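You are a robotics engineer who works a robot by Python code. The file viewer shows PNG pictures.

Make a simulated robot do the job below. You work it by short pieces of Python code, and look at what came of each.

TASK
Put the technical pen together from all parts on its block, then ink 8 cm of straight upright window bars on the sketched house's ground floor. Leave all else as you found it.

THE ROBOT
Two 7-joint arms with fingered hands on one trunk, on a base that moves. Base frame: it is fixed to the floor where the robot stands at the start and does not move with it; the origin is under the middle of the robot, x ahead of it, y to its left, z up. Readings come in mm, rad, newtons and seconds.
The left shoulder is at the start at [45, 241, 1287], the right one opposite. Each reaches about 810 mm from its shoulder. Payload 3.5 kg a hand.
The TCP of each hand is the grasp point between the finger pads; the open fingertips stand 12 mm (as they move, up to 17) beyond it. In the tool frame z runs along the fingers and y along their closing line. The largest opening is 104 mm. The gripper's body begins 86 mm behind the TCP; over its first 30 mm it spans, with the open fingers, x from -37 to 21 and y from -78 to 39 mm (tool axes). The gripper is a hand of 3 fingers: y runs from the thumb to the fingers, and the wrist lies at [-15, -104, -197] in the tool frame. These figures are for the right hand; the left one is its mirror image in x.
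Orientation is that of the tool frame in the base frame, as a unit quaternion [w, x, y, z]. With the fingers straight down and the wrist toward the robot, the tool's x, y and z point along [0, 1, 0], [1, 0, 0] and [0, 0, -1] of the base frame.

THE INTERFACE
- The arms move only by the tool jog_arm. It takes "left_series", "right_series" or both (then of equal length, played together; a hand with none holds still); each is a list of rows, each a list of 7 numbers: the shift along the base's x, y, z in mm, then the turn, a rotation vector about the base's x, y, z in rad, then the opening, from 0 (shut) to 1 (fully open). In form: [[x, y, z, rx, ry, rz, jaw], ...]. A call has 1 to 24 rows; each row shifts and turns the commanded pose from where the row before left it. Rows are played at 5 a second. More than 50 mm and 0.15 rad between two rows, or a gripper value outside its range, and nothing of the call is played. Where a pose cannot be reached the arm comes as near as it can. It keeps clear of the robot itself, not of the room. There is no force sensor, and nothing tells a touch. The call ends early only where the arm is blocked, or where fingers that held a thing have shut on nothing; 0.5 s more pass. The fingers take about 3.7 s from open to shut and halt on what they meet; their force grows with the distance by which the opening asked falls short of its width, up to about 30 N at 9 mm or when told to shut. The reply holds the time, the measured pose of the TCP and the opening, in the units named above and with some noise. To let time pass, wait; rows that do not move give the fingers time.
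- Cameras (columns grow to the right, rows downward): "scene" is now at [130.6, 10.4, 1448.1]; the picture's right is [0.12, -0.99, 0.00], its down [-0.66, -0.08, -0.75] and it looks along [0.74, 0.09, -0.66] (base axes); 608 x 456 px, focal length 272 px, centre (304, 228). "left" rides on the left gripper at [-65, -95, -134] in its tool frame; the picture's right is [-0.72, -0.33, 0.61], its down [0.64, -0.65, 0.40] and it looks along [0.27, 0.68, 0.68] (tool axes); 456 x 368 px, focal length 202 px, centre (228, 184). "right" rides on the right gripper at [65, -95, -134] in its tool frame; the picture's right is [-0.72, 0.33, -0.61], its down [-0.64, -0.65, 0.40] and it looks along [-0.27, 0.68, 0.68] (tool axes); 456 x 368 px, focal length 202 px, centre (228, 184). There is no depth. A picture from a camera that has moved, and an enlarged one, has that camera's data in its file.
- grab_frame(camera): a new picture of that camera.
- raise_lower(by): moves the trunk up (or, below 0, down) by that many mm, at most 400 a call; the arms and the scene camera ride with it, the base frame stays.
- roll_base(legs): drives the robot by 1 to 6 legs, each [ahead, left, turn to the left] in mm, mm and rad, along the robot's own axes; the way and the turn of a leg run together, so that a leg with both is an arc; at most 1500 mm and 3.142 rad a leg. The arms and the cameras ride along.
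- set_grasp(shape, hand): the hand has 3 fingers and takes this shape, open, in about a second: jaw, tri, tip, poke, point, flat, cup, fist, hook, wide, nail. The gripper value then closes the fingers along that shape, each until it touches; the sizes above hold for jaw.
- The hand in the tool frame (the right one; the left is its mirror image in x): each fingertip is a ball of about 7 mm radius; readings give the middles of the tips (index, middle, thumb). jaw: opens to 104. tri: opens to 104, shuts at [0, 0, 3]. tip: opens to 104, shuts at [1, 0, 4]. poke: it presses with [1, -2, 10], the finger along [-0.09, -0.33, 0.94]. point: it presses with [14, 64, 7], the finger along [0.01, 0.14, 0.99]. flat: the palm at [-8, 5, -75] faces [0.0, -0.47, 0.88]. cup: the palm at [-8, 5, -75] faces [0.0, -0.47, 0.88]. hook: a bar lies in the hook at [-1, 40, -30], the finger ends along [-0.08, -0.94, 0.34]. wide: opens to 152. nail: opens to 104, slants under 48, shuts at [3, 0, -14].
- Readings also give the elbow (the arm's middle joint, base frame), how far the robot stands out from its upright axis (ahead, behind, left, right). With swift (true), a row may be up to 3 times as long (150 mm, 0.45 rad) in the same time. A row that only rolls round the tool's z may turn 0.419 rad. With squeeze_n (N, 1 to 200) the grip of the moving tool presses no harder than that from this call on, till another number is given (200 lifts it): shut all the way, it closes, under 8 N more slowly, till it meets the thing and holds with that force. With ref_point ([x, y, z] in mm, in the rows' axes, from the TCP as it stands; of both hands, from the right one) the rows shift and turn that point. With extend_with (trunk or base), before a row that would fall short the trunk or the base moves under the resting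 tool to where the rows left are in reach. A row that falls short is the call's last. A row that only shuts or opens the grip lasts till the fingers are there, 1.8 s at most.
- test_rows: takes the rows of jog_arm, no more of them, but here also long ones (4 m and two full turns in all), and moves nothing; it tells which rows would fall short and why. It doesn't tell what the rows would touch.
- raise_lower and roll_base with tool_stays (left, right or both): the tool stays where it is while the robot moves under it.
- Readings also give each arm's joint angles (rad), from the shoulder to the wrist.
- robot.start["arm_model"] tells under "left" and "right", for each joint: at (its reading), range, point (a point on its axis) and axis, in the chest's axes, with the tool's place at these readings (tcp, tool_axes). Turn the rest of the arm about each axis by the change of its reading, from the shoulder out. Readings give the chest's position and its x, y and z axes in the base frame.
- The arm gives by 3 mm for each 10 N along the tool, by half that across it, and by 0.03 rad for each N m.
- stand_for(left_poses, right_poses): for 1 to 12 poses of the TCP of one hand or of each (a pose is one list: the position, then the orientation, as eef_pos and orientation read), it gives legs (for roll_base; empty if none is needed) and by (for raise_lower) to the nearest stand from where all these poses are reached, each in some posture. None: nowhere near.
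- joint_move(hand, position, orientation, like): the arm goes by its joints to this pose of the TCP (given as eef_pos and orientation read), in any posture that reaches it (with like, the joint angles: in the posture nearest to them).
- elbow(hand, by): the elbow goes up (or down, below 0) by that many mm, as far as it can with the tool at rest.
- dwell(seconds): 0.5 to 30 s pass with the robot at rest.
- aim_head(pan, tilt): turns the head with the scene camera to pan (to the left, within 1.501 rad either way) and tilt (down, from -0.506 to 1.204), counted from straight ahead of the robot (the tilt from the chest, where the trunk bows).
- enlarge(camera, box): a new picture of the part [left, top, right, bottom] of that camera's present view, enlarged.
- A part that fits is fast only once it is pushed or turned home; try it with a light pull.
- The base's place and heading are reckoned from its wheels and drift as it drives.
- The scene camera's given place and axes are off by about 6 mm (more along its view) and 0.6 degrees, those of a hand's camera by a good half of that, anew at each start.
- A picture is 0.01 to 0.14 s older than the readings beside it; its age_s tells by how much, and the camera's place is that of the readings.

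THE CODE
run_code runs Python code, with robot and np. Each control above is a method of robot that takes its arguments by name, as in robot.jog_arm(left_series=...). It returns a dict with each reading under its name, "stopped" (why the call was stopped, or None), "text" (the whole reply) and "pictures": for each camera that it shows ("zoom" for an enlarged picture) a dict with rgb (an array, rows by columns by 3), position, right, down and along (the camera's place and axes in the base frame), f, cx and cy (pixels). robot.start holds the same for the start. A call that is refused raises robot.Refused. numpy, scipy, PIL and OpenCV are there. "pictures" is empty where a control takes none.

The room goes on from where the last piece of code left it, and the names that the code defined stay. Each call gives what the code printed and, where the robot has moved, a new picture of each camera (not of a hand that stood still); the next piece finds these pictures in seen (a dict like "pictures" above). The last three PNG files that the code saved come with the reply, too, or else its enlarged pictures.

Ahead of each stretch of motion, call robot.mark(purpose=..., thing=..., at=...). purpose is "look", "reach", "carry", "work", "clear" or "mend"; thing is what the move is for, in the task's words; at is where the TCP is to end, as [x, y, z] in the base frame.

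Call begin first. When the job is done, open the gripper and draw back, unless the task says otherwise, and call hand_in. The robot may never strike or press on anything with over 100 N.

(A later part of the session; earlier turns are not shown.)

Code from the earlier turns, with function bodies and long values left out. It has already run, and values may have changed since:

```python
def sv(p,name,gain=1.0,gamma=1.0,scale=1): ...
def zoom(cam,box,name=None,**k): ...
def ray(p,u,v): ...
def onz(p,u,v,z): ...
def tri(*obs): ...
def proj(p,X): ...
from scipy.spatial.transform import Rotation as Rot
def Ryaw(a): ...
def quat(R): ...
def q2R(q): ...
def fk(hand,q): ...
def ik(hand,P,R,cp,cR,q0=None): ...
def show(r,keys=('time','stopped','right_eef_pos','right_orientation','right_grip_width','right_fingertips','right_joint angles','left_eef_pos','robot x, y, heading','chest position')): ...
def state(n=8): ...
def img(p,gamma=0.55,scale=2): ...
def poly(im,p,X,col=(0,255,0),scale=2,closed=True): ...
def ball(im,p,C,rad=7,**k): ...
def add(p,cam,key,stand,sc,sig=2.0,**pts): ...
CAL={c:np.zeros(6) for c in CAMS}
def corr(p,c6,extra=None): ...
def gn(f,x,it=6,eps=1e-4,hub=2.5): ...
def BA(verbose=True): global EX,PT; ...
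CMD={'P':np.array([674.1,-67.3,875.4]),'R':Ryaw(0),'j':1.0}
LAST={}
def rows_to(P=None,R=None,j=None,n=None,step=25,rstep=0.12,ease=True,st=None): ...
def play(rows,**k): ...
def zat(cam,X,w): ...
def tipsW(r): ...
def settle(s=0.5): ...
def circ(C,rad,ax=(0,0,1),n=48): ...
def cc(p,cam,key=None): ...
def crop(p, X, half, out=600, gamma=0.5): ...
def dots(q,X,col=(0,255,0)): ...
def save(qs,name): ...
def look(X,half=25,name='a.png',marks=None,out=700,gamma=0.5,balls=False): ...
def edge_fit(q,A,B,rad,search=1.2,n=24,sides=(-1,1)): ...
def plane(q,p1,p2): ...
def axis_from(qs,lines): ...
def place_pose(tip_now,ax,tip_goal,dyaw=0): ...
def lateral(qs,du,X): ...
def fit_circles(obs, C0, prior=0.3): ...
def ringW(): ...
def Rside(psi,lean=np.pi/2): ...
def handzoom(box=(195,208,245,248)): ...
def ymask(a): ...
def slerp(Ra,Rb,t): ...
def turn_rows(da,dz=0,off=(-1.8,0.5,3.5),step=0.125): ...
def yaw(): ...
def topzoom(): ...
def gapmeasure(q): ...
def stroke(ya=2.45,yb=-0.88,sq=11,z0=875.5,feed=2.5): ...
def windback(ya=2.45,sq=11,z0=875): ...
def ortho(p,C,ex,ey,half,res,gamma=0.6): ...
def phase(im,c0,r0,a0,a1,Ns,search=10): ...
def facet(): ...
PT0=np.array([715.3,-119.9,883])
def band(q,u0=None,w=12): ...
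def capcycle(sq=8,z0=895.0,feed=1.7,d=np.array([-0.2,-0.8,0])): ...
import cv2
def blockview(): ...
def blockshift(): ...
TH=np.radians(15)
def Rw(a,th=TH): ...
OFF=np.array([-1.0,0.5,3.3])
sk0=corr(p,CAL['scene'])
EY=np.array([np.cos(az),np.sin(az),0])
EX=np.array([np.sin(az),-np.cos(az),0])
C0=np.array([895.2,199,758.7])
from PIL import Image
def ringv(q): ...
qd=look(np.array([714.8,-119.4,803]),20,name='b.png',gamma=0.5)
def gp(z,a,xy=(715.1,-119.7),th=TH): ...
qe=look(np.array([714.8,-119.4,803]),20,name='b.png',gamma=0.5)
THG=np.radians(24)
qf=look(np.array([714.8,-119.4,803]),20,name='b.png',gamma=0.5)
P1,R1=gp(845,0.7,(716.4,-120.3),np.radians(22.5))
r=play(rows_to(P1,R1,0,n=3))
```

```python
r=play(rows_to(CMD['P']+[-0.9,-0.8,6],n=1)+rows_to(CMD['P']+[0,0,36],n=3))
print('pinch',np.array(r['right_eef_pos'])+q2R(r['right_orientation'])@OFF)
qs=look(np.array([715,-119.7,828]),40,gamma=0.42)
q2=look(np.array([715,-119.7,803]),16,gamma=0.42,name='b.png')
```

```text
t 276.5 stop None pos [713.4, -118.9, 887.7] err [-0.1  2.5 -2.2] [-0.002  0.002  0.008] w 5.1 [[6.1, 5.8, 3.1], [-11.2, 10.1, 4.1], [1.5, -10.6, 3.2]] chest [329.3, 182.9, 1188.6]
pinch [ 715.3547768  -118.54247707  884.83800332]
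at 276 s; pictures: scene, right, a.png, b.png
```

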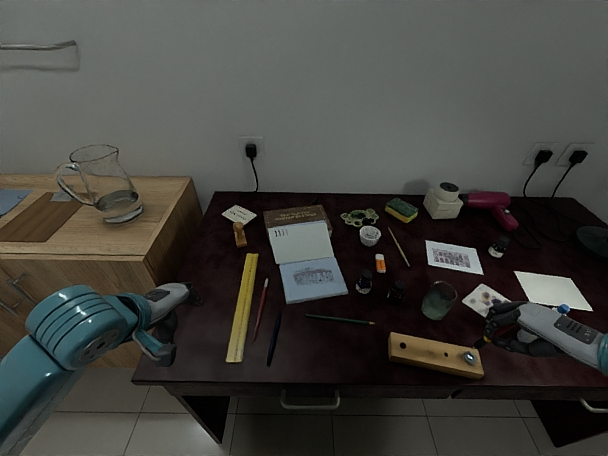

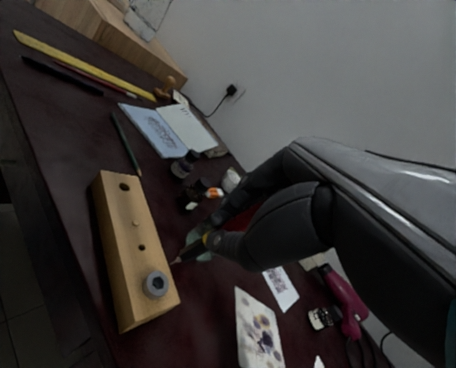

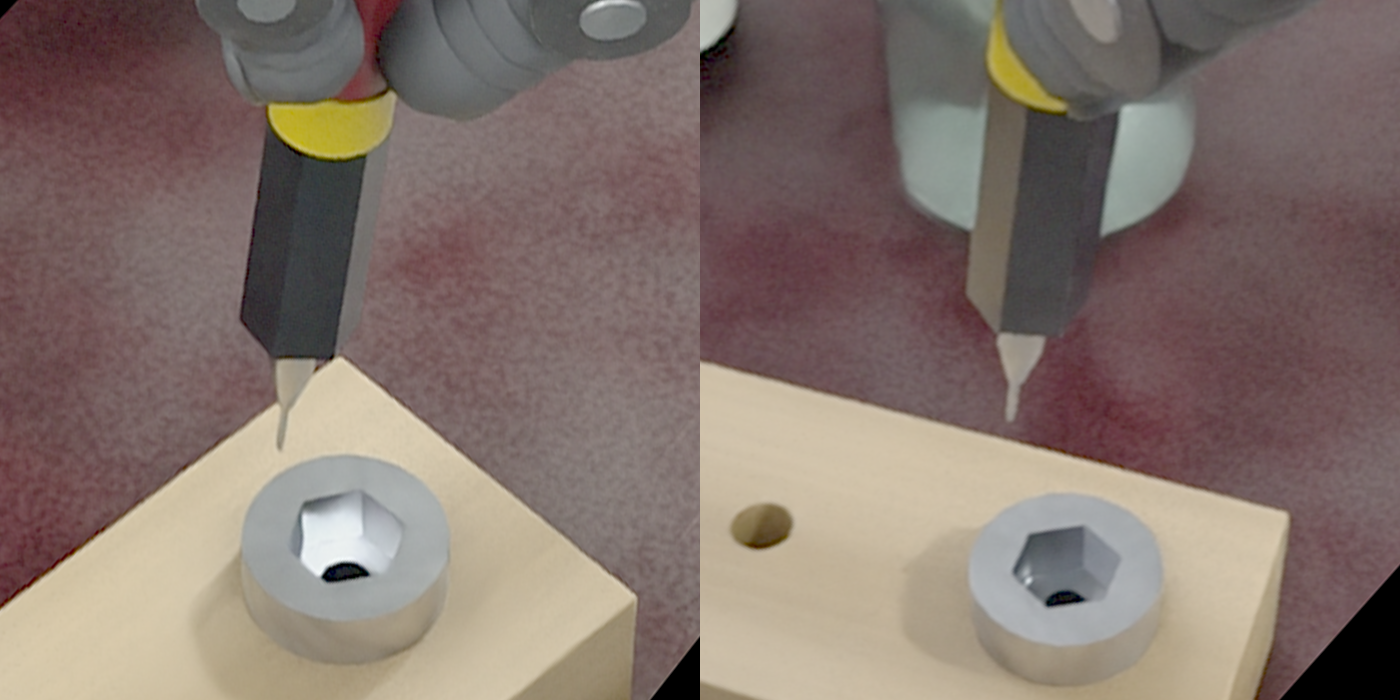

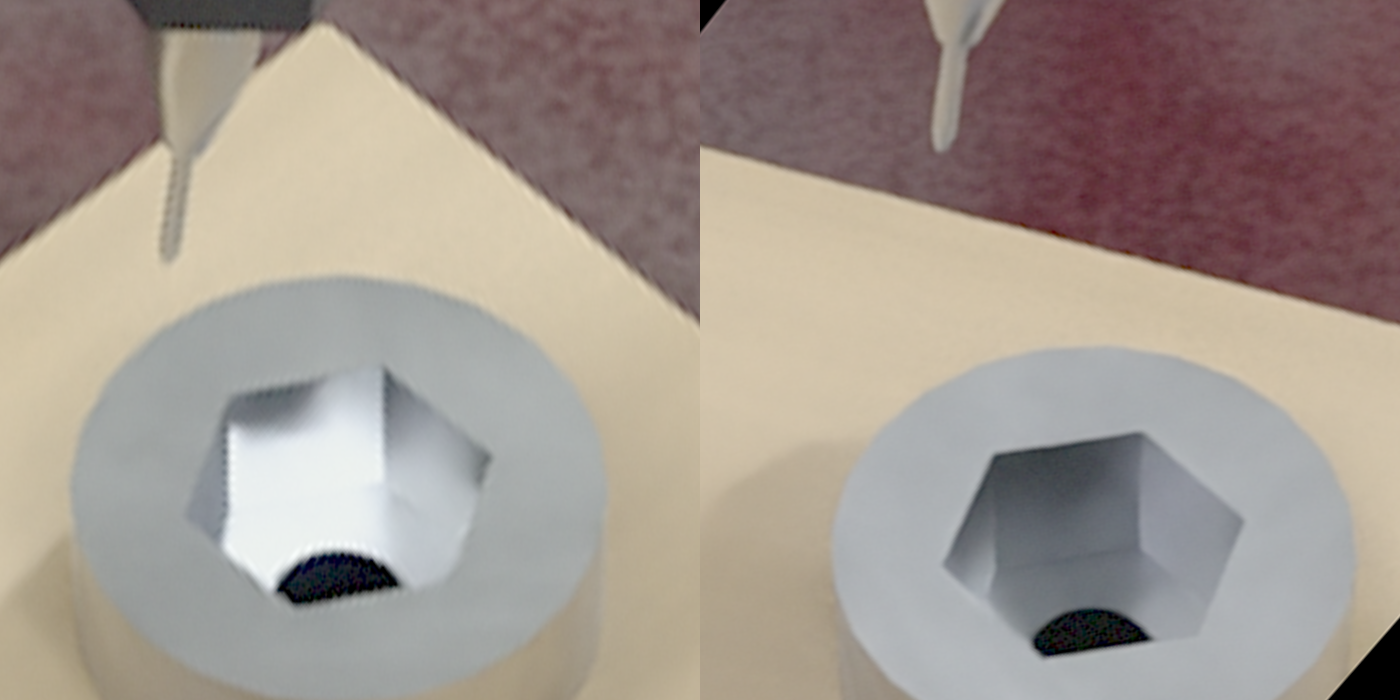

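```python
N=tri((q2[0],168,262),(q2[1],941-700,152));print('nib',N)
ax,at=axis_from(qs,[((330,120),(280,449)),((352,60),(310,421))]);print(ax,at(885))
Pr=np.array(LAST['right_eef_pos']);Rr=q2R(LAST['right_orientation'])
NW=N[0] if isinstance(N,tuple) else N
print('nib tool',Rr.T@(NW-Pr),'axis tool',Rr.T@ax)
print('socket',tri((q2[0],338,486),(q2[1],1094-700,545)))
q3=look(np.array([715,-120,925]),45,name='c.png',gamma=0.35)
```

```text
nib (array([ 720.3, -113.6,  810. ]), [0.7, 0.7])
[-0.05130174 -0.10538434  1.        ] [ 716.5785574  -121.24236804  885.        ]
nib tool [ -0.46146583 -21.50862256  75.16752095] axis tool [-0.04668895  0.28079342 -0.96577064]
socket (array([ 717.1, -121.7,  787.8]), [0.7, 0.7])
at 276 s; pictures: c.png
```

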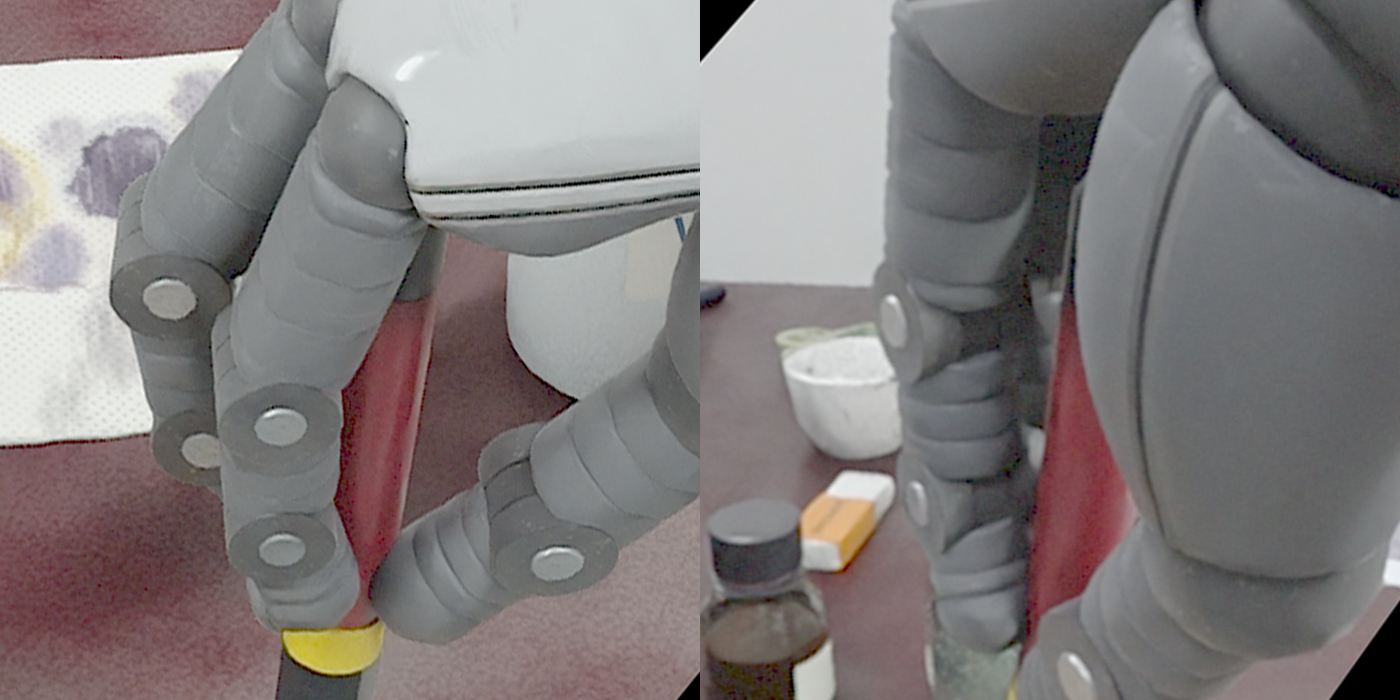

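```python
hz0=zoom('right',[132,224,208,285])
NT=Rr.T@(np.array([718.3,-111.6,813.5])-Pr);AT=Rr.T@ax;AT/=np.linalg.norm(AT);print(NT,AT)
def upright(R,AT):
    a=R@AT;v=np.cross(a,[0,0,1.]);return Rot.from_rotvec(v/np.linalg.norm(v)*np.arccos(a[2])).as_matrix()@R
OUT=dict(P=CMD['P'].copy(),R=CMD['R'].copy())
RD=Rot.from_rotvec([0,0,0.1]).as_matrix()@upright(CMD['R'],AT)
def PG(s,t,h=0): return C0+s*EX+t*EY+np.array([0,0,h])
goal=PG(-39.5,-8,22)-RD@NT;print(goal)
robot.mark(purpose='carry',thing='technical pen, from its block to the sketch',at=[float(x) for x in goal])
P0=CMD['P'].copy();Ra=CMD['R'].copy()
c1=P0+[10,90,25];c2=goal+[-60,-70,55]
n=16;u=np.linspace(0,1,n+1)[1:];u=0.5*u+0.5*(3*u**2-2*u**3);rows=[]
for k in u:
    Pk=(1-k)**3*P0+3*(1-k)**2*k*c1+3*(1-k)*k**2*c2+k**3*goal
    Rk=Rot.from_rotvec(Rot.from_matrix(RD@Ra.T).as_rotvec()*k).as_matrix()@Ra
    rows+=rows_to(Pk,Rk,n=1)
print(max(np.linalg.norm(x[:3]) for x in rows))
r=play(rows)
hz1=zoom('right',[132,224,208,285])
Image.fromarray((np.hstack([hz0['rgb'],hz1['rgb']])/255.).__pow__(0.5).__mul__(255).astype(np.uint8)).save('b.png')
def nibW(): return np.array(LAST['right_eef_pos'])+q2R(LAST['right_orientation'])@NT
qs=look(nibW()+[0,0,0],45,gamma=0.6,marks=[nibW()])
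```

```text
[  2.35847238 -20.37938026  71.84746668] [-0.04637151  0.27888433 -0.95920447]
[874.00444861 234.3725737  855.40926686]
35.43148815312662
t 280.1 stop None pos [872.9, 236.0, 853.1] err [-1.1  1.6 -2.3] [-0.009 -0.005  0.   ] w 5.1 [[6.1, 5.8, 3.1], [-11.3, 8.8, 4.3], [0.5, -10.5, 3.5]] chest [329.5, 182.8, 1188.5]
at 280 s; pictures: scene, right, b.png, a.png
```

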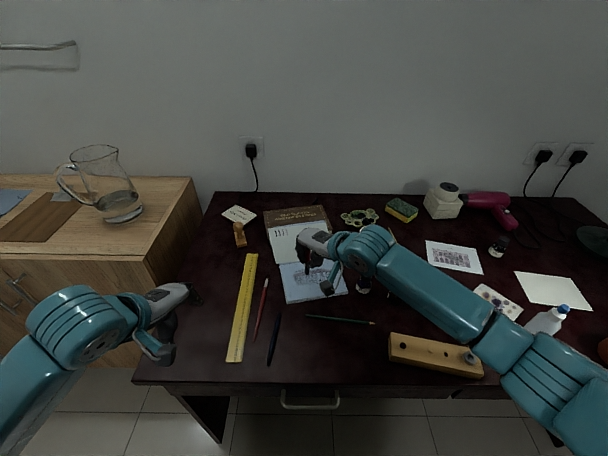

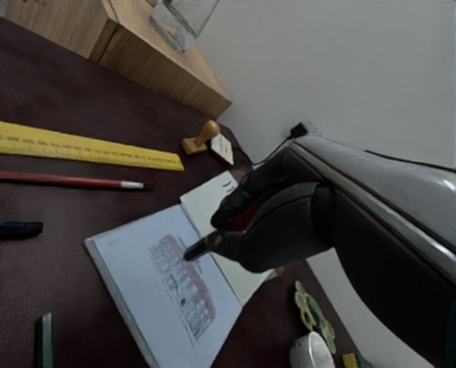

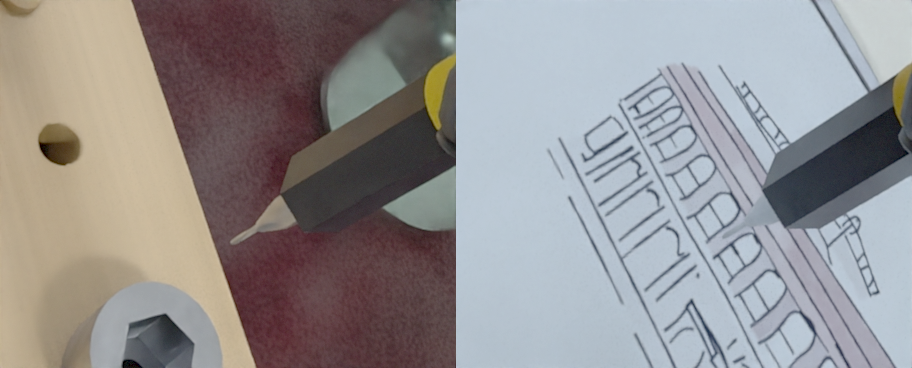

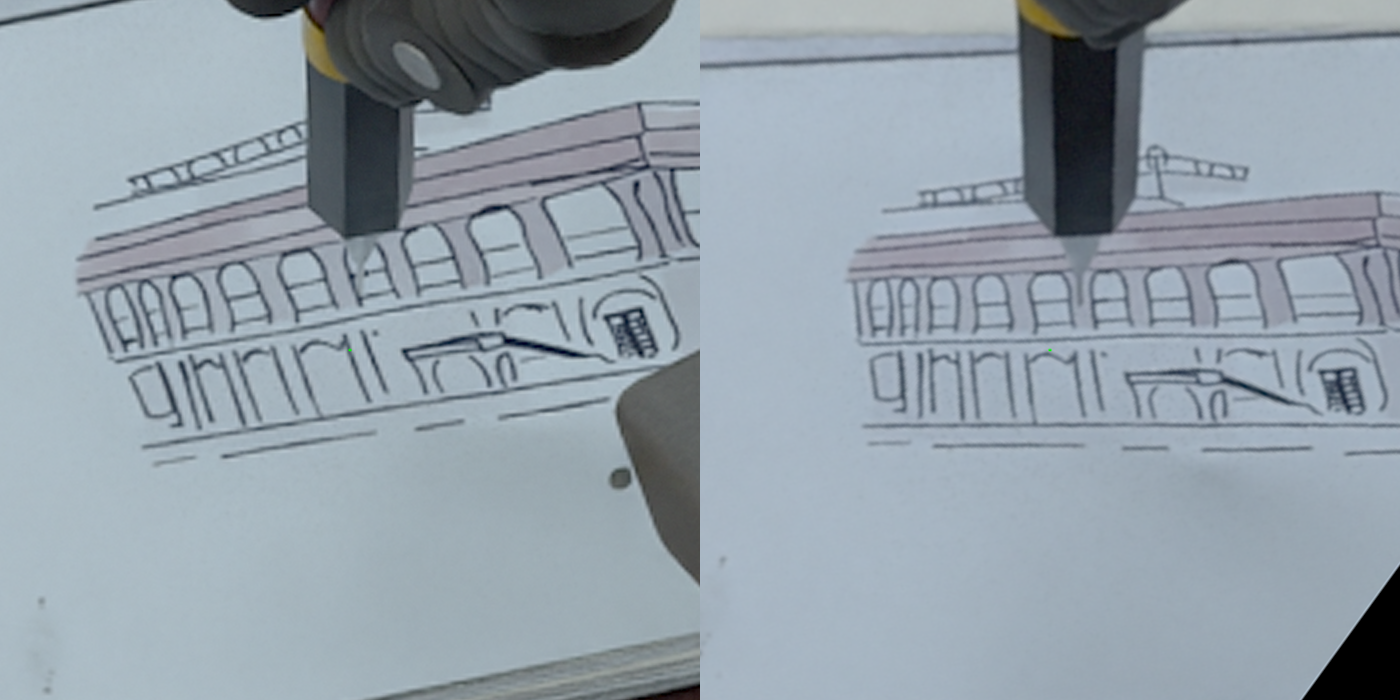

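```python
RES=10;S0,S1,T0,T1=-80,50,-20,45
CC=PG((S0+S1)/2,(T0+T1)/2)
def page(p): return ortho(p,CC,EX,EY,((S1-S0)/2,(T1-T0)/2),RES,gamma=1)
def dark(o):
    g=o.mean(2).astype(np.float32);bg=cv2.GaussianBlur(cv2.morphologyEx(cv2.GaussianBlur(g,(0,0),1.5),cv2.MORPH_CLOSE,np.ones((25,25),np.uint8)),(0,0),3)
    return np.clip(1-g/np.maximum(bg,1),0,1),bg
REF=page(sk0);REFD,_=dark(REF)
def st2px(s,t): return (s-S0)*RES-.5,(T1-t)*RES-.5
def px2st(u,v): return S0+(u+.5)/RES,T1-(v+.5)/RES
def register(p):
    o=page(p);d,bg=dark(o);m=(bg>0.72*np.percentile(bg,90)).astype(np.uint8);m=cv2.erode(m,np.ones((31,31),np.uint8))
    d=d*m
    sh,_=cv2.phaseCorrelate(cv2.GaussianBlur(REFD,(0,0),3),cv2.GaussianBlur(d,(0,0),3))
    cc=cv2.matchTemplate(cv2.copyMakeBorder(cv2.GaussianBlur(d,(0,0),3),60,60,60,60,0),cv2.GaussianBlur(REFD,(0,0),3),cv2.TM_CCORR);l=cv2.minMaxLoc(cc)[3];sh=(l[0]-60,l[1]-60)
    W=np.array([[1,0,sh[0]],[0,1,sh[1]]],np.float32)
    for sg in (6,3):
        c,W=cv2.findTransformECC(cv2.GaussianBlur(REFD,(0,0),sg),cv2.GaussianBlur(d,(0,0),sg),W,cv2.MOTION_AFFINE,(3,60,1e-5),m,1)
    reg=cv2.warpAffine(o,W,o.shape[1::-1],flags=cv2.INTER_CUBIC|cv2.WARP_INVERSE_MAP)
    return dict(p=p,W=W,Wi=cv2.invertAffineTransform(W),img=reg,cc=c)
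def views(X=None,w=(64,110)):
    X=nibW() if X is None else X;out=[]
    for c,ww in zip(('scene','right'),w):
        g=register(corr(zat(c,X,ww),CAL[c]));print(c,round(g['cc'],2),g['W'].round(3).tolist());out.append(g)
    return out
def norm8(o):
    hi=np.percentile(o,92);return (np.clip(o/hi*0.9,0,1)**1.3*255).astype(np.uint8)
def showv(gs,s,t,half=17.5,name='a.png',k=2):
    ims=[]
    for g in gs:
        u,v=st2px(s,t);a=cv2.getRectSubPix(norm8(g['img']),(int(2*half*RES),)*2,(u,v));ims.append(cv2.resize(a,None,fx=k,fy=k,interpolation=cv2.INTER_CUBIC))
    Image.fromarray(np.hstack(ims)).save(name)
    global SHOW;SHOW=(s,t,half,k)
def pick(gs,*uv):
    s,t,half,k=SHOW;A=np.zeros((3,3));b=np.zeros(3);L=[]
    for i,(g,(u,v)) in enumerate(zip(gs,uv)):
        u-=i*2*half*RES*k;ss=s-half+u/k/RES;tt=t+half-v/k/RES
        X=PG(ss,tt);o=g['p']['position'];d=X-o;d/=np.linalg.norm(d);M=np.eye(3)-np.outer(d,d);A+=M;b+=M@X;L.append((X,d))
    x=np.linalg.solve(A,b);print('res',[round(float(np.linalg.norm(np.cross(x-X,d))),2) for X,d in L])
    return x
def sth(X): return np.array([(X-C0)@EX,(X-C0)@EY,X[2]-C0[2]])
gs=views();showv(gs,-35,20)
print(sth(nibW()))
```

```text
scene 0.99 [[1.0, -0.0, 0.8410000205039978], [-0.0, 1.0, 0.33500000834465027]]
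right 0.99 [[0.9980000257492065, -0.0, 11.185999870300293], [0.0020000000949949026, 0.9990000128746033, 16.31399917602539]]
[-40.65694561  -8.38017782  19.70390269]
at 280 s; pictures: a.png
```

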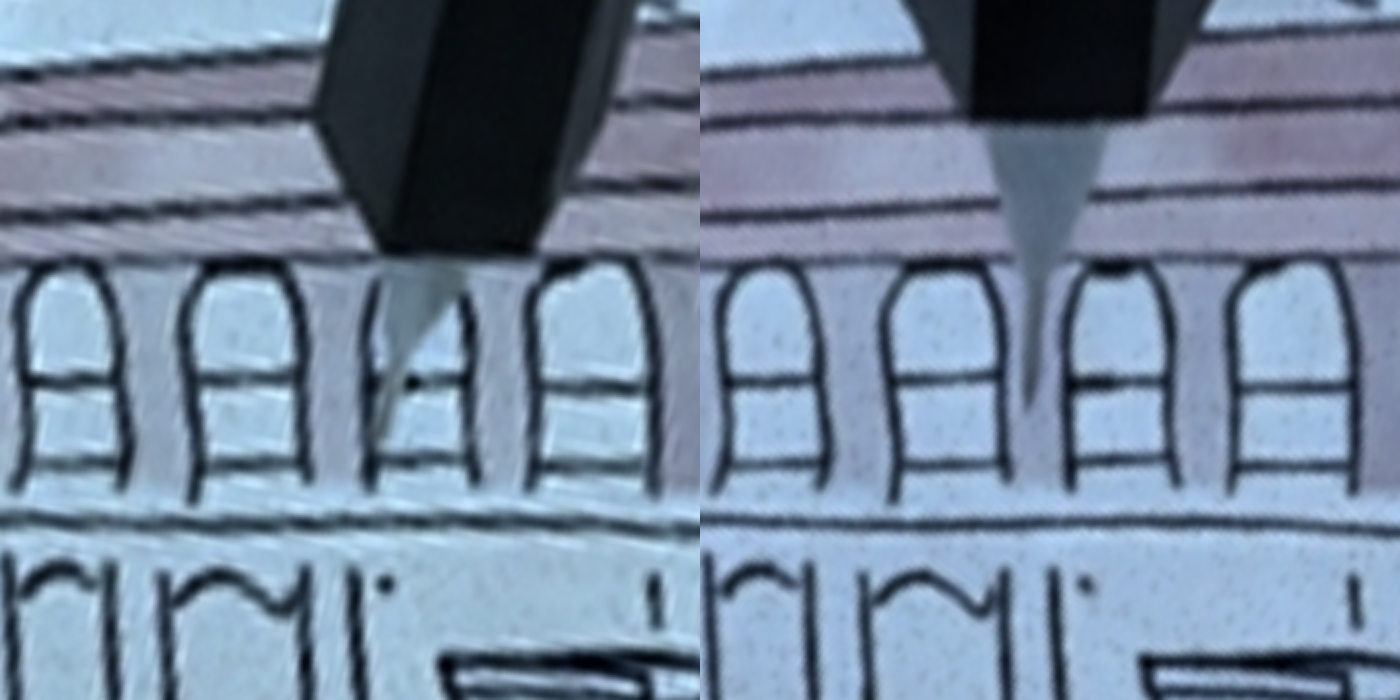

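```python
n=pick(gs,(373,455),(1027,412));h1=pick(gs,(382,255),(973,121));h2=pick(gs,(533,256),(1148,120))
print(sth(n),sth(h1),sth(h2),np.linalg.norm(h1-h2))
for g in gs: print(sth(g['p']['position']))
Pr=np.array(LAST['right_eef_pos']);Rr=q2R(LAST['right_orientation'])
print('nib tool',Rr.T@(n-Pr));pin=Pr+Rr@np.array([-3.5,0,3.3]);print('pinch',sth(pin),np.linalg.norm(pin-n))
q3=look(pin+[0,0,-5],75,name='c.png',gamma=0.5,marks=[pin,n])
```

```text
res [0.05, 0.05]
res [0.06, 0.06]
res [0.05, 0.05]
[-37.33342512   0.52245909  18.87925256] [-40.75053287  -5.76655997  39.53033067] [-33.86018059  -6.40989278  40.27809105] 6.960601779923425
[-144.35388722 -433.97630204  593.10919134]
[ -47.91720815 -149.61406196  192.64494252]
nib tool [ -4.65500662 -14.6155427   74.77527629]
pinch [-39.31621479  -6.97041109  91.42984657] 72.96343776238423
at 280 s; pictures: c.png
```

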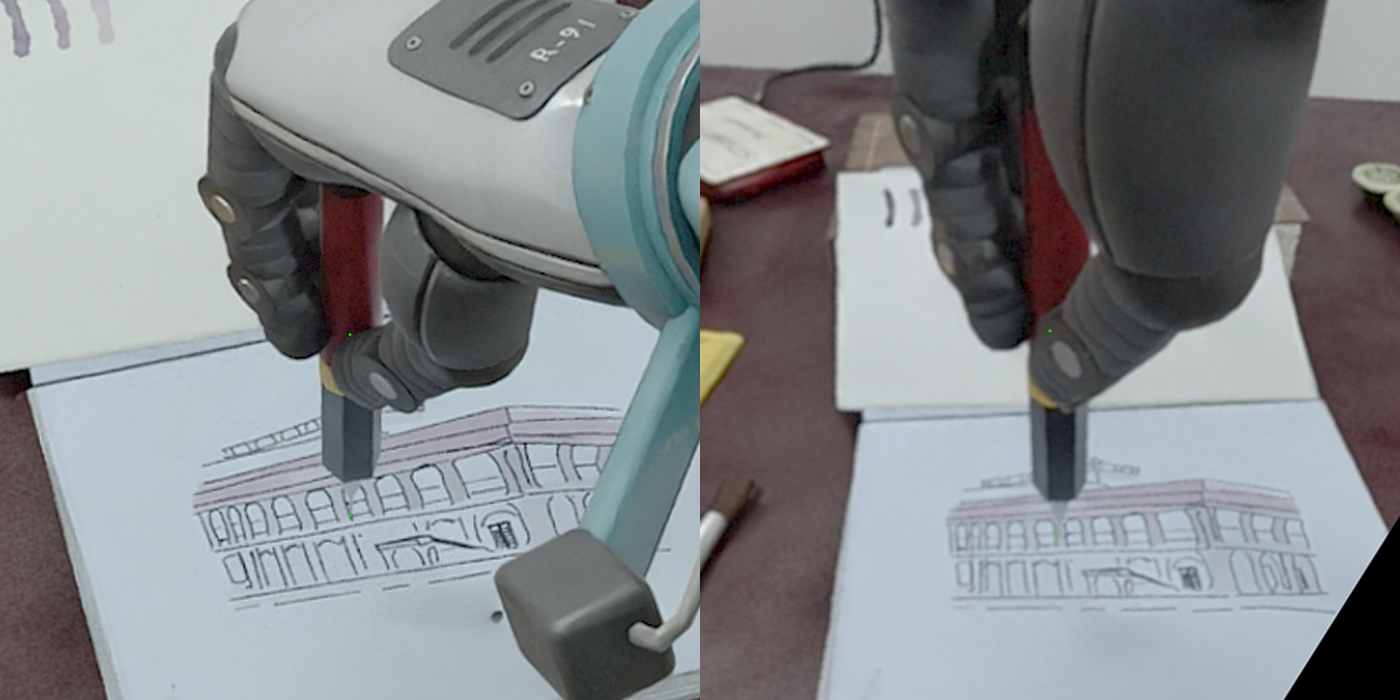

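```python
NT=Rr.T@(n-Pr)   # by readings
def cmd_nib(): return CMD['P']+CMD['R']@NT
def rows_nib(X,R=None,**k):
    R=CMD['R'] if R is None else R
    return rows_to(np.array(X)-R@NT,R,**k)
BIAS=nibW()-cmd_nib();print('bias',BIAS)
RD=Rot.from_rotvec(-EX*np.radians(4.5)+EY*np.radians(1.0)).as_matrix()@CMD['R']
print('lean change',sth(C0+RD@CMD['R'].T@np.array([0,0,1.])))
G=PG(-39.4,-3.0,4)-BIAS
robot.mark(purpose='carry',thing='technical pen, nib to the first ground-floor window',at=[float(x) for x in G-RD@NT])
r=play(rows_nib(G,RD,n=4))
print('pred',sth(nibW()))
hz2=zoom('right',[132,224,208,285])
Image.fromarray((np.hstack([hz1['rgb'],hz2['rgb']])/255.).__pow__(0.5).__mul__(255).astype(np.uint8)).save('b.png')
gs=views();showv(gs,-39,8)
```

```text
bias [-0.7215193   0.97334256 -2.245049  ]
lean change [0.01743447 0.07845511 0.99676519]
t 281.3 stop None pos [876.1, 237.2, 838.6] err [ 0.   1.4 -2.5] [-0.001 -0.005  0.002] w 5.1 [[6.1, 5.8, 3.1], [-11.3, 8.8, 4.3], [0.5, -10.5, 3.5]] chest [329.5, 182.9, 1188.5]
pred [-39.36259222  -1.86326598   3.73913977]
scene 0.99 [[1.0, 0.0, -0.029999999329447746], [-0.0, 1.0, -0.12300000339746475]]
right 0.99 [[0.9909999966621399, 0.0010000000474974513, 11.262999534606934], [-0.0, 0.9929999709129333, 17.618999481201172]]
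at 281 s; pictures: scene, right, b.png, a.png
```

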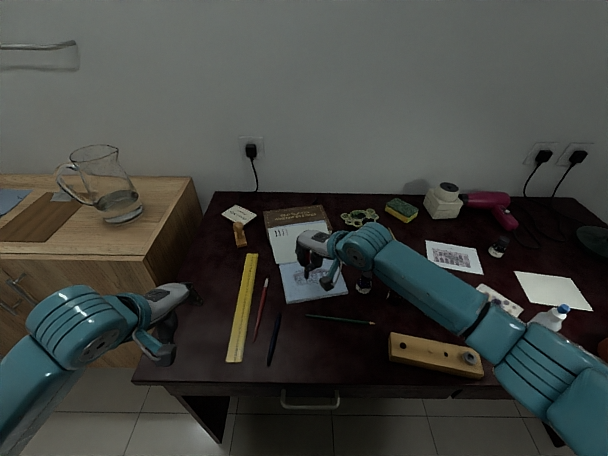

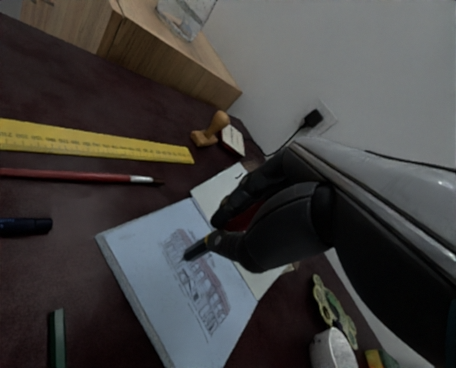

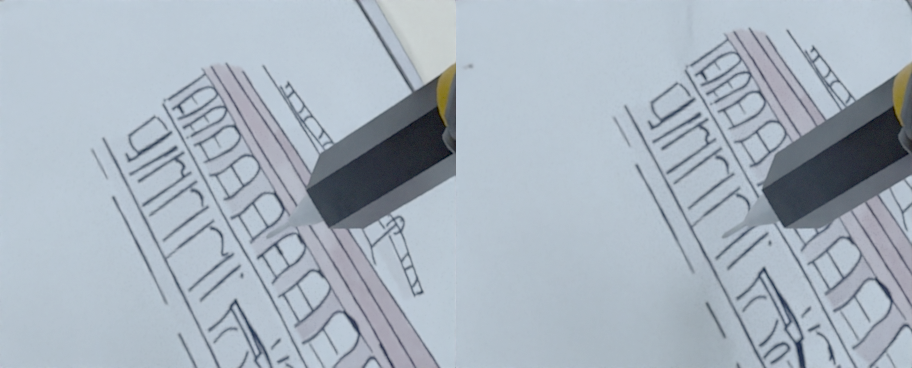

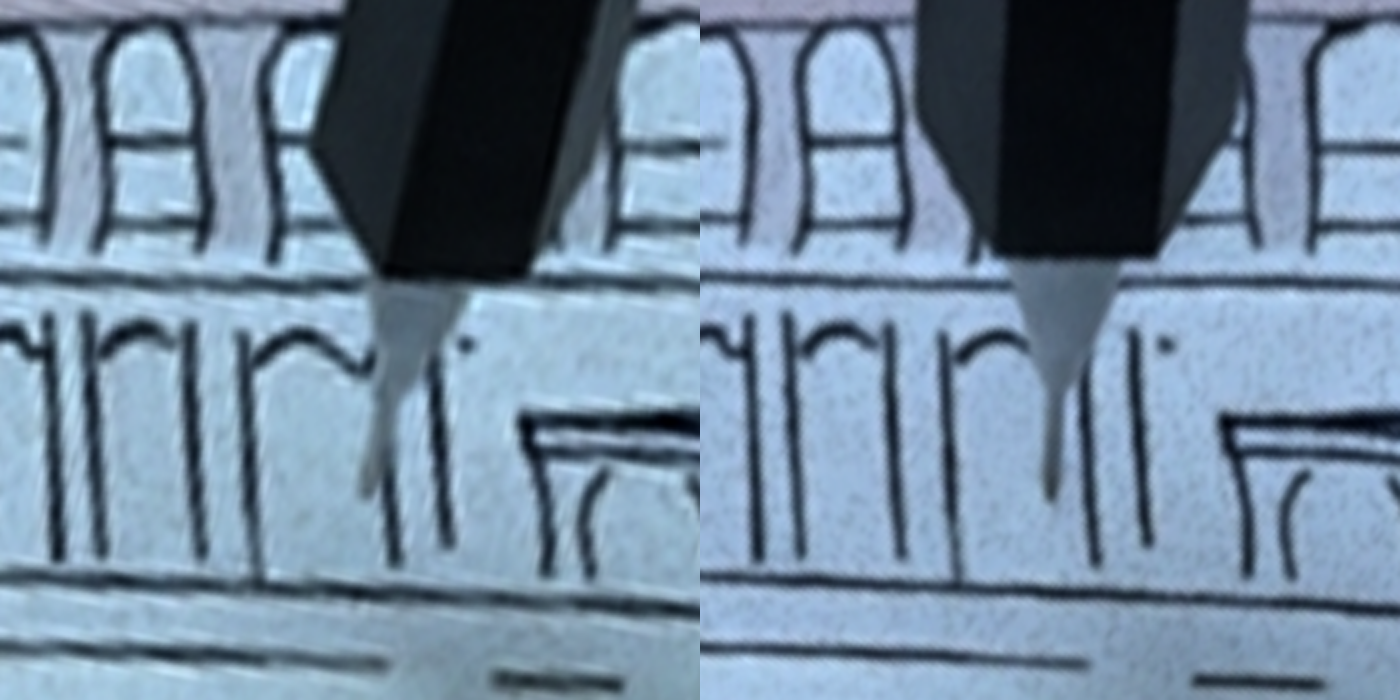

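```python
n=pick(gs,(366,502),(1051,506));h1=pick(gs,(383,280),(993,259));h2=pick(gs,(530,280),(1159,259))
print(sth(n),sth(h1),sth(h2),np.linalg.norm(h1-h2))
for g in gs: print(sth(g['p']['position']))
# more exact: centre line of the needle in both registered views
def needle(g,t0,t1,s0,s1):
    a=g['img'].mean(2);out=[]
    for t in np.arange(t0,t1,0.3):
        u0,v=st2px(s0,t);u1,_=st2px(s1,t);pr=a[int(v)-1:int(v)+2,int(u0):int(u1)].mean(0);w=np.clip(np.percentile(pr,80)-pr-8,0,None)
        out.append((round(t,1),round(px2st(int(u0)+(w*np.arange(len(w))).sum()/max(w.sum(),1e-6),0)[0],2),int(w.sum())))
    return out
print(needle(gs[0],-0.3,2,-40.5,-37.4));print(needle(gs[1],-0.3,2,-40.5,-37.6))
showv(gs,-39,2,half=7,k=5)
```

```text
res [0.1, 0.1]
res [0.19, 0.19]
res [0.18, 0.18]
[-39.12953482  -3.45689196   5.10506808] [-42.37125905  -9.30511298  27.40794669] [-35.23174832  -8.7589092   26.7059278 ] 7.194705181172401
[-144.51284848 -433.817798    593.10860732]
[ -45.75091285 -138.04318397  186.86309847]
[(np.float64(-0.3), np.float64(-40.55), 0), (np.float64(0.0), np.float64(-37.56), 7), (np.float64(0.3), np.float64(-38.02), 35), (np.float64(0.6), np.float64(-38.15), 215), (np.float64(0.9), np.float64(-38.1), 348), (np.float64(1.2), np.float64(-38.03), 352), (np.float64(1.5), np.float64(-37.98), 360), (np.float64(1.8), np.float64(-37.97), 374)]
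[(np.float64(-0.3), np.float64(-38.56), 10), (np.float64(0.0), np.float64(-38.6), 47), (np.float64(0.3), np.float64(-38.84), 167), (np.float64(0.6), np.float64(-38.88), 380), (np.float64(0.9), np.float64(-38.91), 473), (np.float64(1.2), np.float64(-38.89), 535), (np.float64(1.5), np.float64(-38.9), 543), (np.float64(1.8), np.float64(-38.89), 502)]
at 281 s; pictures: a.png
```

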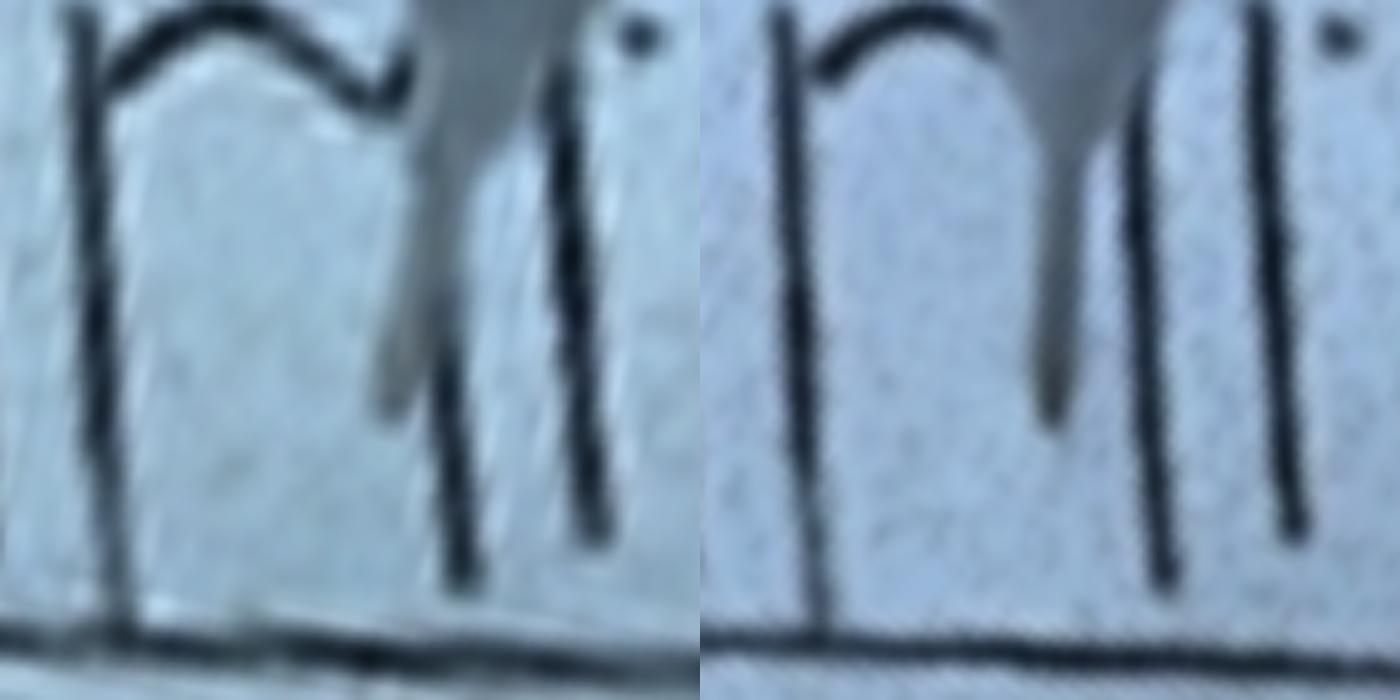

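```python
n=PG(-39.1,-3.3,4.9)
Pr=np.array(LAST['right_eef_pos']);Rr=q2R(LAST['right_orientation']);NT=Rr.T@(n-Pr);BIAS=n-cmd_nib();print(BIAS)
def dv(s,t,h): return s*EX+t*EY+np.array([0,0,h])
robot.mark(purpose='work',thing="ink upright window bars on the sketched house's ground floor",at=[float(x) for x in CMD['P']+dv(0,11,-5.5)])
r=play(rows_to(CMD['P']+dv(-0.2,0.6,-5.2),n=4))
print('pred',sth(nibW()))
hz3=zoom('right',[132,224,208,285])
Image.fromarray((np.hstack([hz2['rgb'],hz3['rgb']])/255.).__pow__(0.5).__mul__(255).astype(np.uint8)).save('b.png')
gs=views();showv(gs,-39,2,half=8.75,k=4)
```

```text
[ 0.36495231  1.29507228 -2.51121115]
t 282.4 stop None pos [876.1, 237.8, 833.7] err [-0.5  1.6 -2.2] [-0.001 -0.005  0.002] w 5.1 [[6.1, 5.8, 3.1], [-11.3, 8.8, 4.3], [0.5, -10.5, 3.5]] chest [329.5, 182.9, 1188.5]
pred [-39.66932561  -3.11061058   0.        ]
scene 0.99 [[1.0, 0.0, 0.08299999684095383], [0.0, 1.0, -0.1889999955892563]]
right 0.98 [[0.9950000047683716, 0.0020000000949949026, 11.65999984741211], [0.0, 0.9959999918937683, 3.0980000495910645]]
at 282 s; pictures: scene, right, b.png, a.png
```

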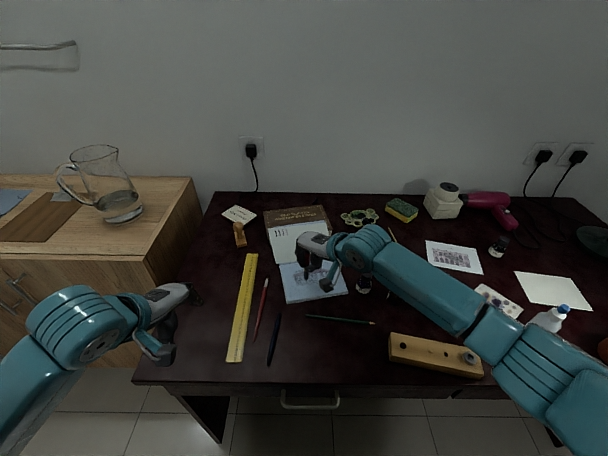

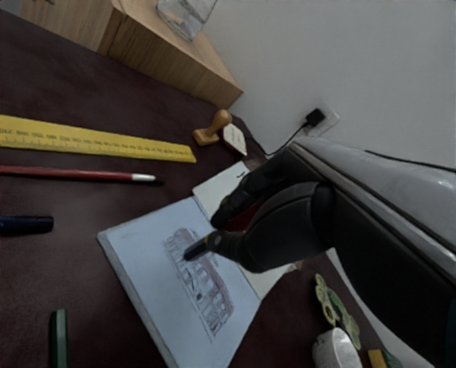

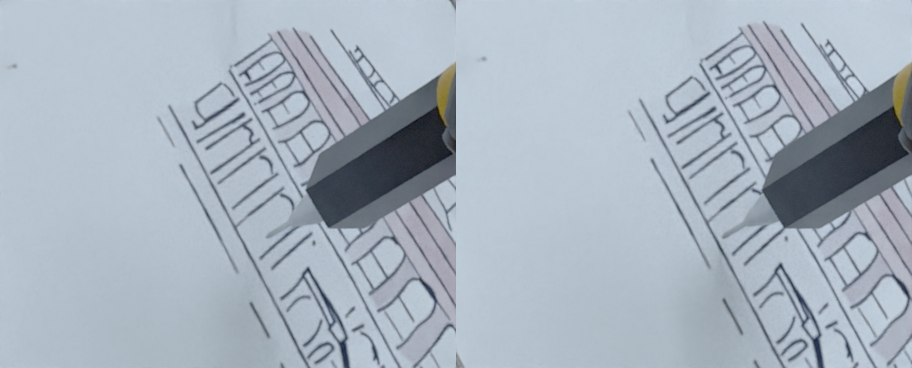

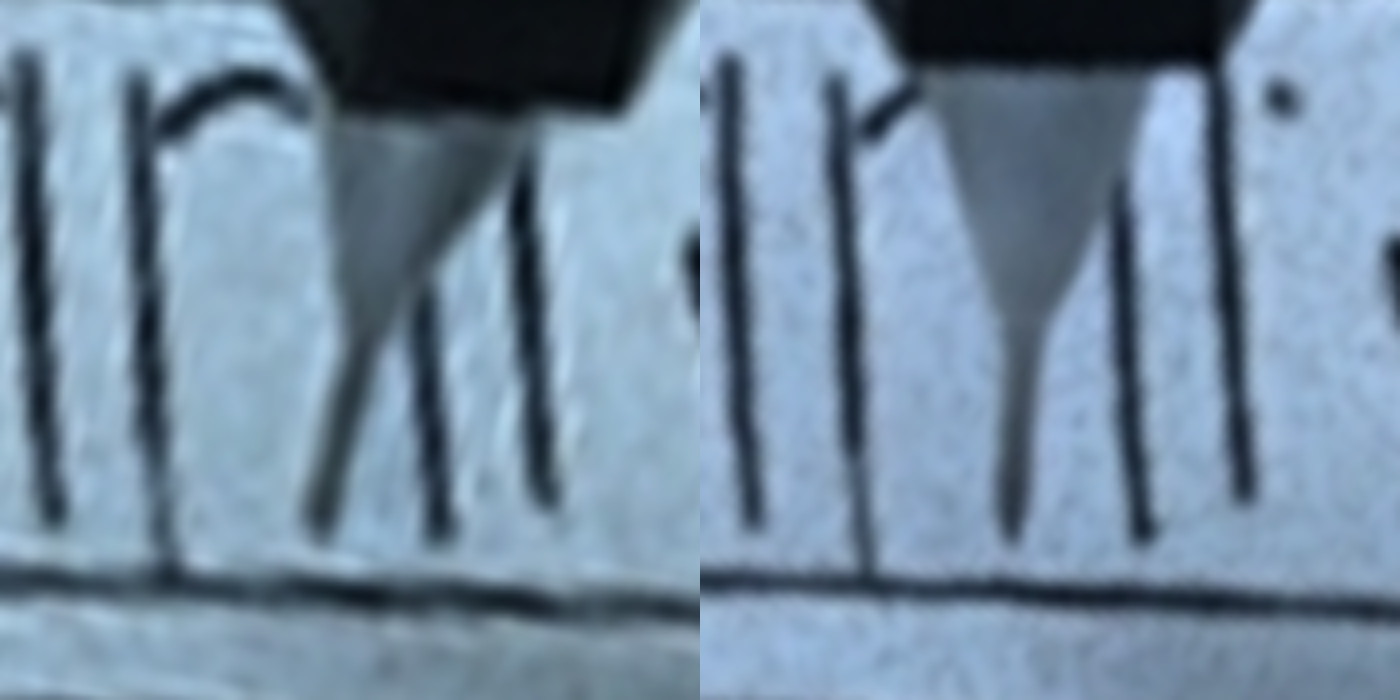

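```python
r=play(rows_to(CMD['P']+dv(0.2,0.3,-1.5),n=2)+rows_to(CMD['P']+dv(0,4.5,0),n=3))
print('pred',sth(nibW()))
hz4=zoom('right',[132,224,208,285])
Image.fromarray((np.hstack([hz3['rgb'],hz4['rgb']])/255.).__pow__(0.5).__mul__(255).astype(np.uint8)).save('b.png')
gs=views();showv(gs,-39,2,half=8.75,k=4)
```

```text
t 283.7 stop None pos [881.0, 237.8, 833.1] err [-0.2  0.2 -1.3] [-0.001 -0.005  0.002] w 5.2 [[6.1, 5.8, 3.1], [-10.6, 9.6, 3.8], [-0.2, -10.2, 3.2]] chest [329.5, 182.9, 1188.5]
pred [-38.12264533   1.53888188  -0.6       ]
scene 0.98 [[1.0, -0.0, -0.21400000154972076], [-0.0, 1.0, 0.47200000286102295]]
right 0.98 [[0.9909999966621399, 0.0020000000949949026, 21.517000198364258], [-0.0, 0.9929999709129333, 4.7210001945495605]]
at 284 s; pictures: scene, right, b.png, a.png
```

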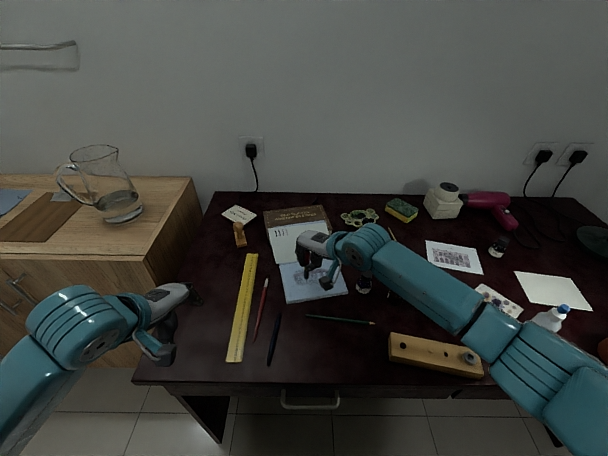

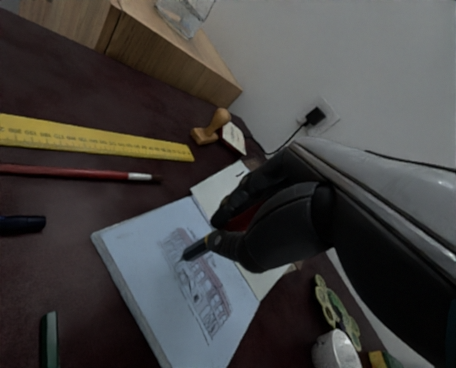

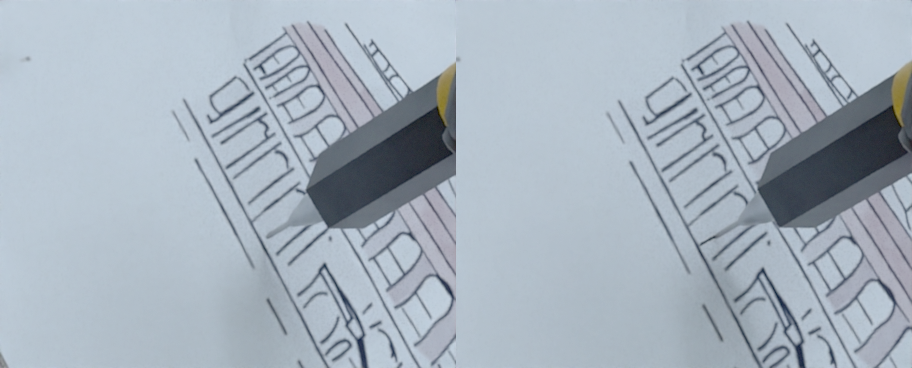

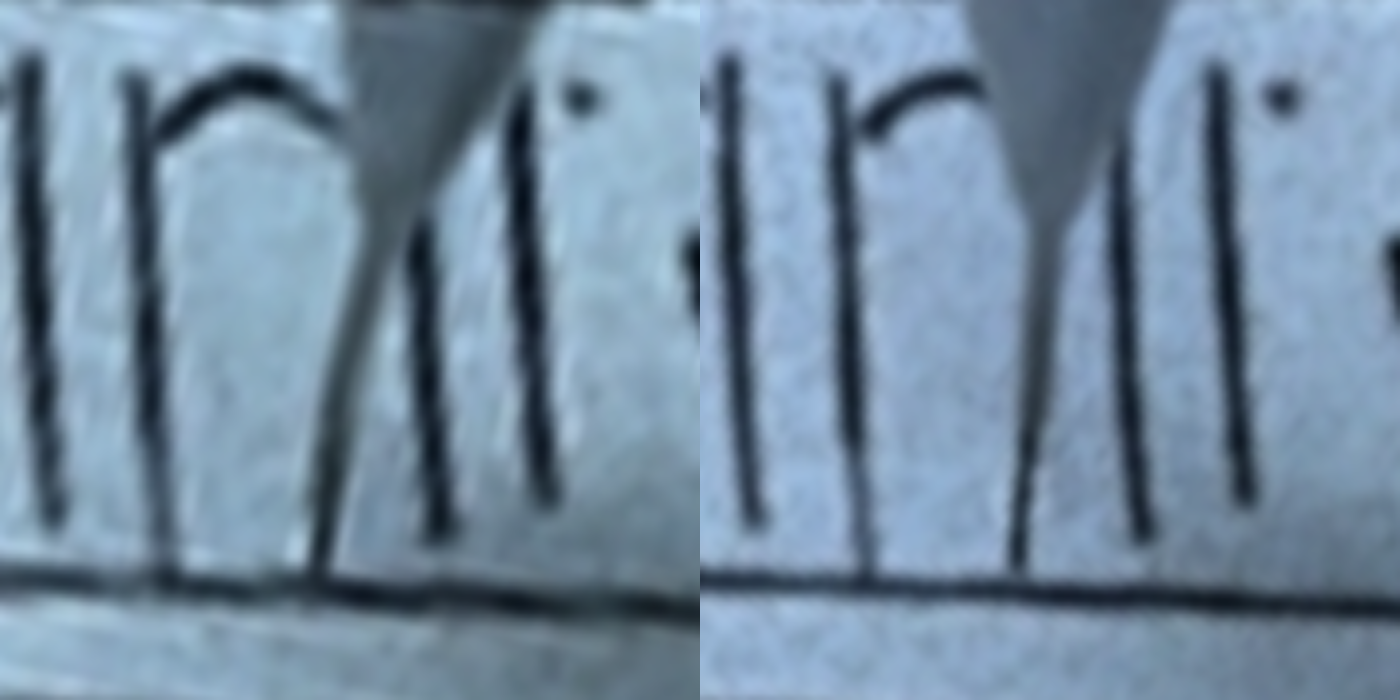

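```python
PD=CMD['P'].copy()     # commanded pose with nib at s=-39.5, t=0.1 (lagging), pressed
def cst(): return sth(C0+CMD['P']-PD)+np.array([-39.6,1.2,0])   # commanded nib coords (h=0: pressed)
def to(s,t,h,**k): return rows_to(PD+dv(s+39.6,t-1.2,h),**k)
r=play(to(-39.8,8.0,-0.1,n=4,ease=False)+to(-39.8,8.3,5,n=2))
print('pred',sth(nibW()))
r=play(to(-42.0,-3.0,5,n=2)+to(-42.0,-3.0,3.0,n=1))
print('pred',sth(nibW()))
hz5=zoom('right',[132,224,208,285])
Image.fromarray((np.hstack([hz3['rgb'],hz5['rgb']])/255.).__pow__(0.5).__mul__(255).astype(np.uint8)).save('b.png')
gs=views();showv(gs,-40,3,half=8.75,k=4)
```

```text
t 285.4 stop None pos [887.8, 241.1, 838.0] err [-0.1  1.1 -1.4] [-0.001 -0.005  0.002] w 5.2 [[6.1, 5.8, 3.1], [-10.6, 9.6, 3.8], [-0.2, -10.2, 3.2]] chest [329.5, 182.8, 1188.5]
pred [-39.10752271   9.03288058   4.3       ]
t 286.3 stop None pos [876.2, 240.7, 835.0] err [-0.3  2.2 -2.4] [-0.001 -0.005  0.002] w 5.2 [[6.1, 5.8, 3.1], [-10.6, 9.6, 3.8], [-0.2, -10.2, 3.2]] chest [329.5, 182.8, 1188.5]
pred [-42.38950114  -2.10034077   1.3       ]
scene 0.99 [[1.0, 0.0, -0.18299999833106995], [0.0, 1.0, -0.20999999344348907]]
right 0.98 [[0.9909999966621399, 0.0010000000474974513, 3.693000078201294], [-0.0010000000474974513, 0.9940000176429749, 8.473999977111816]]
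at 286 s; pictures: scene, right, b.png, a.png
```

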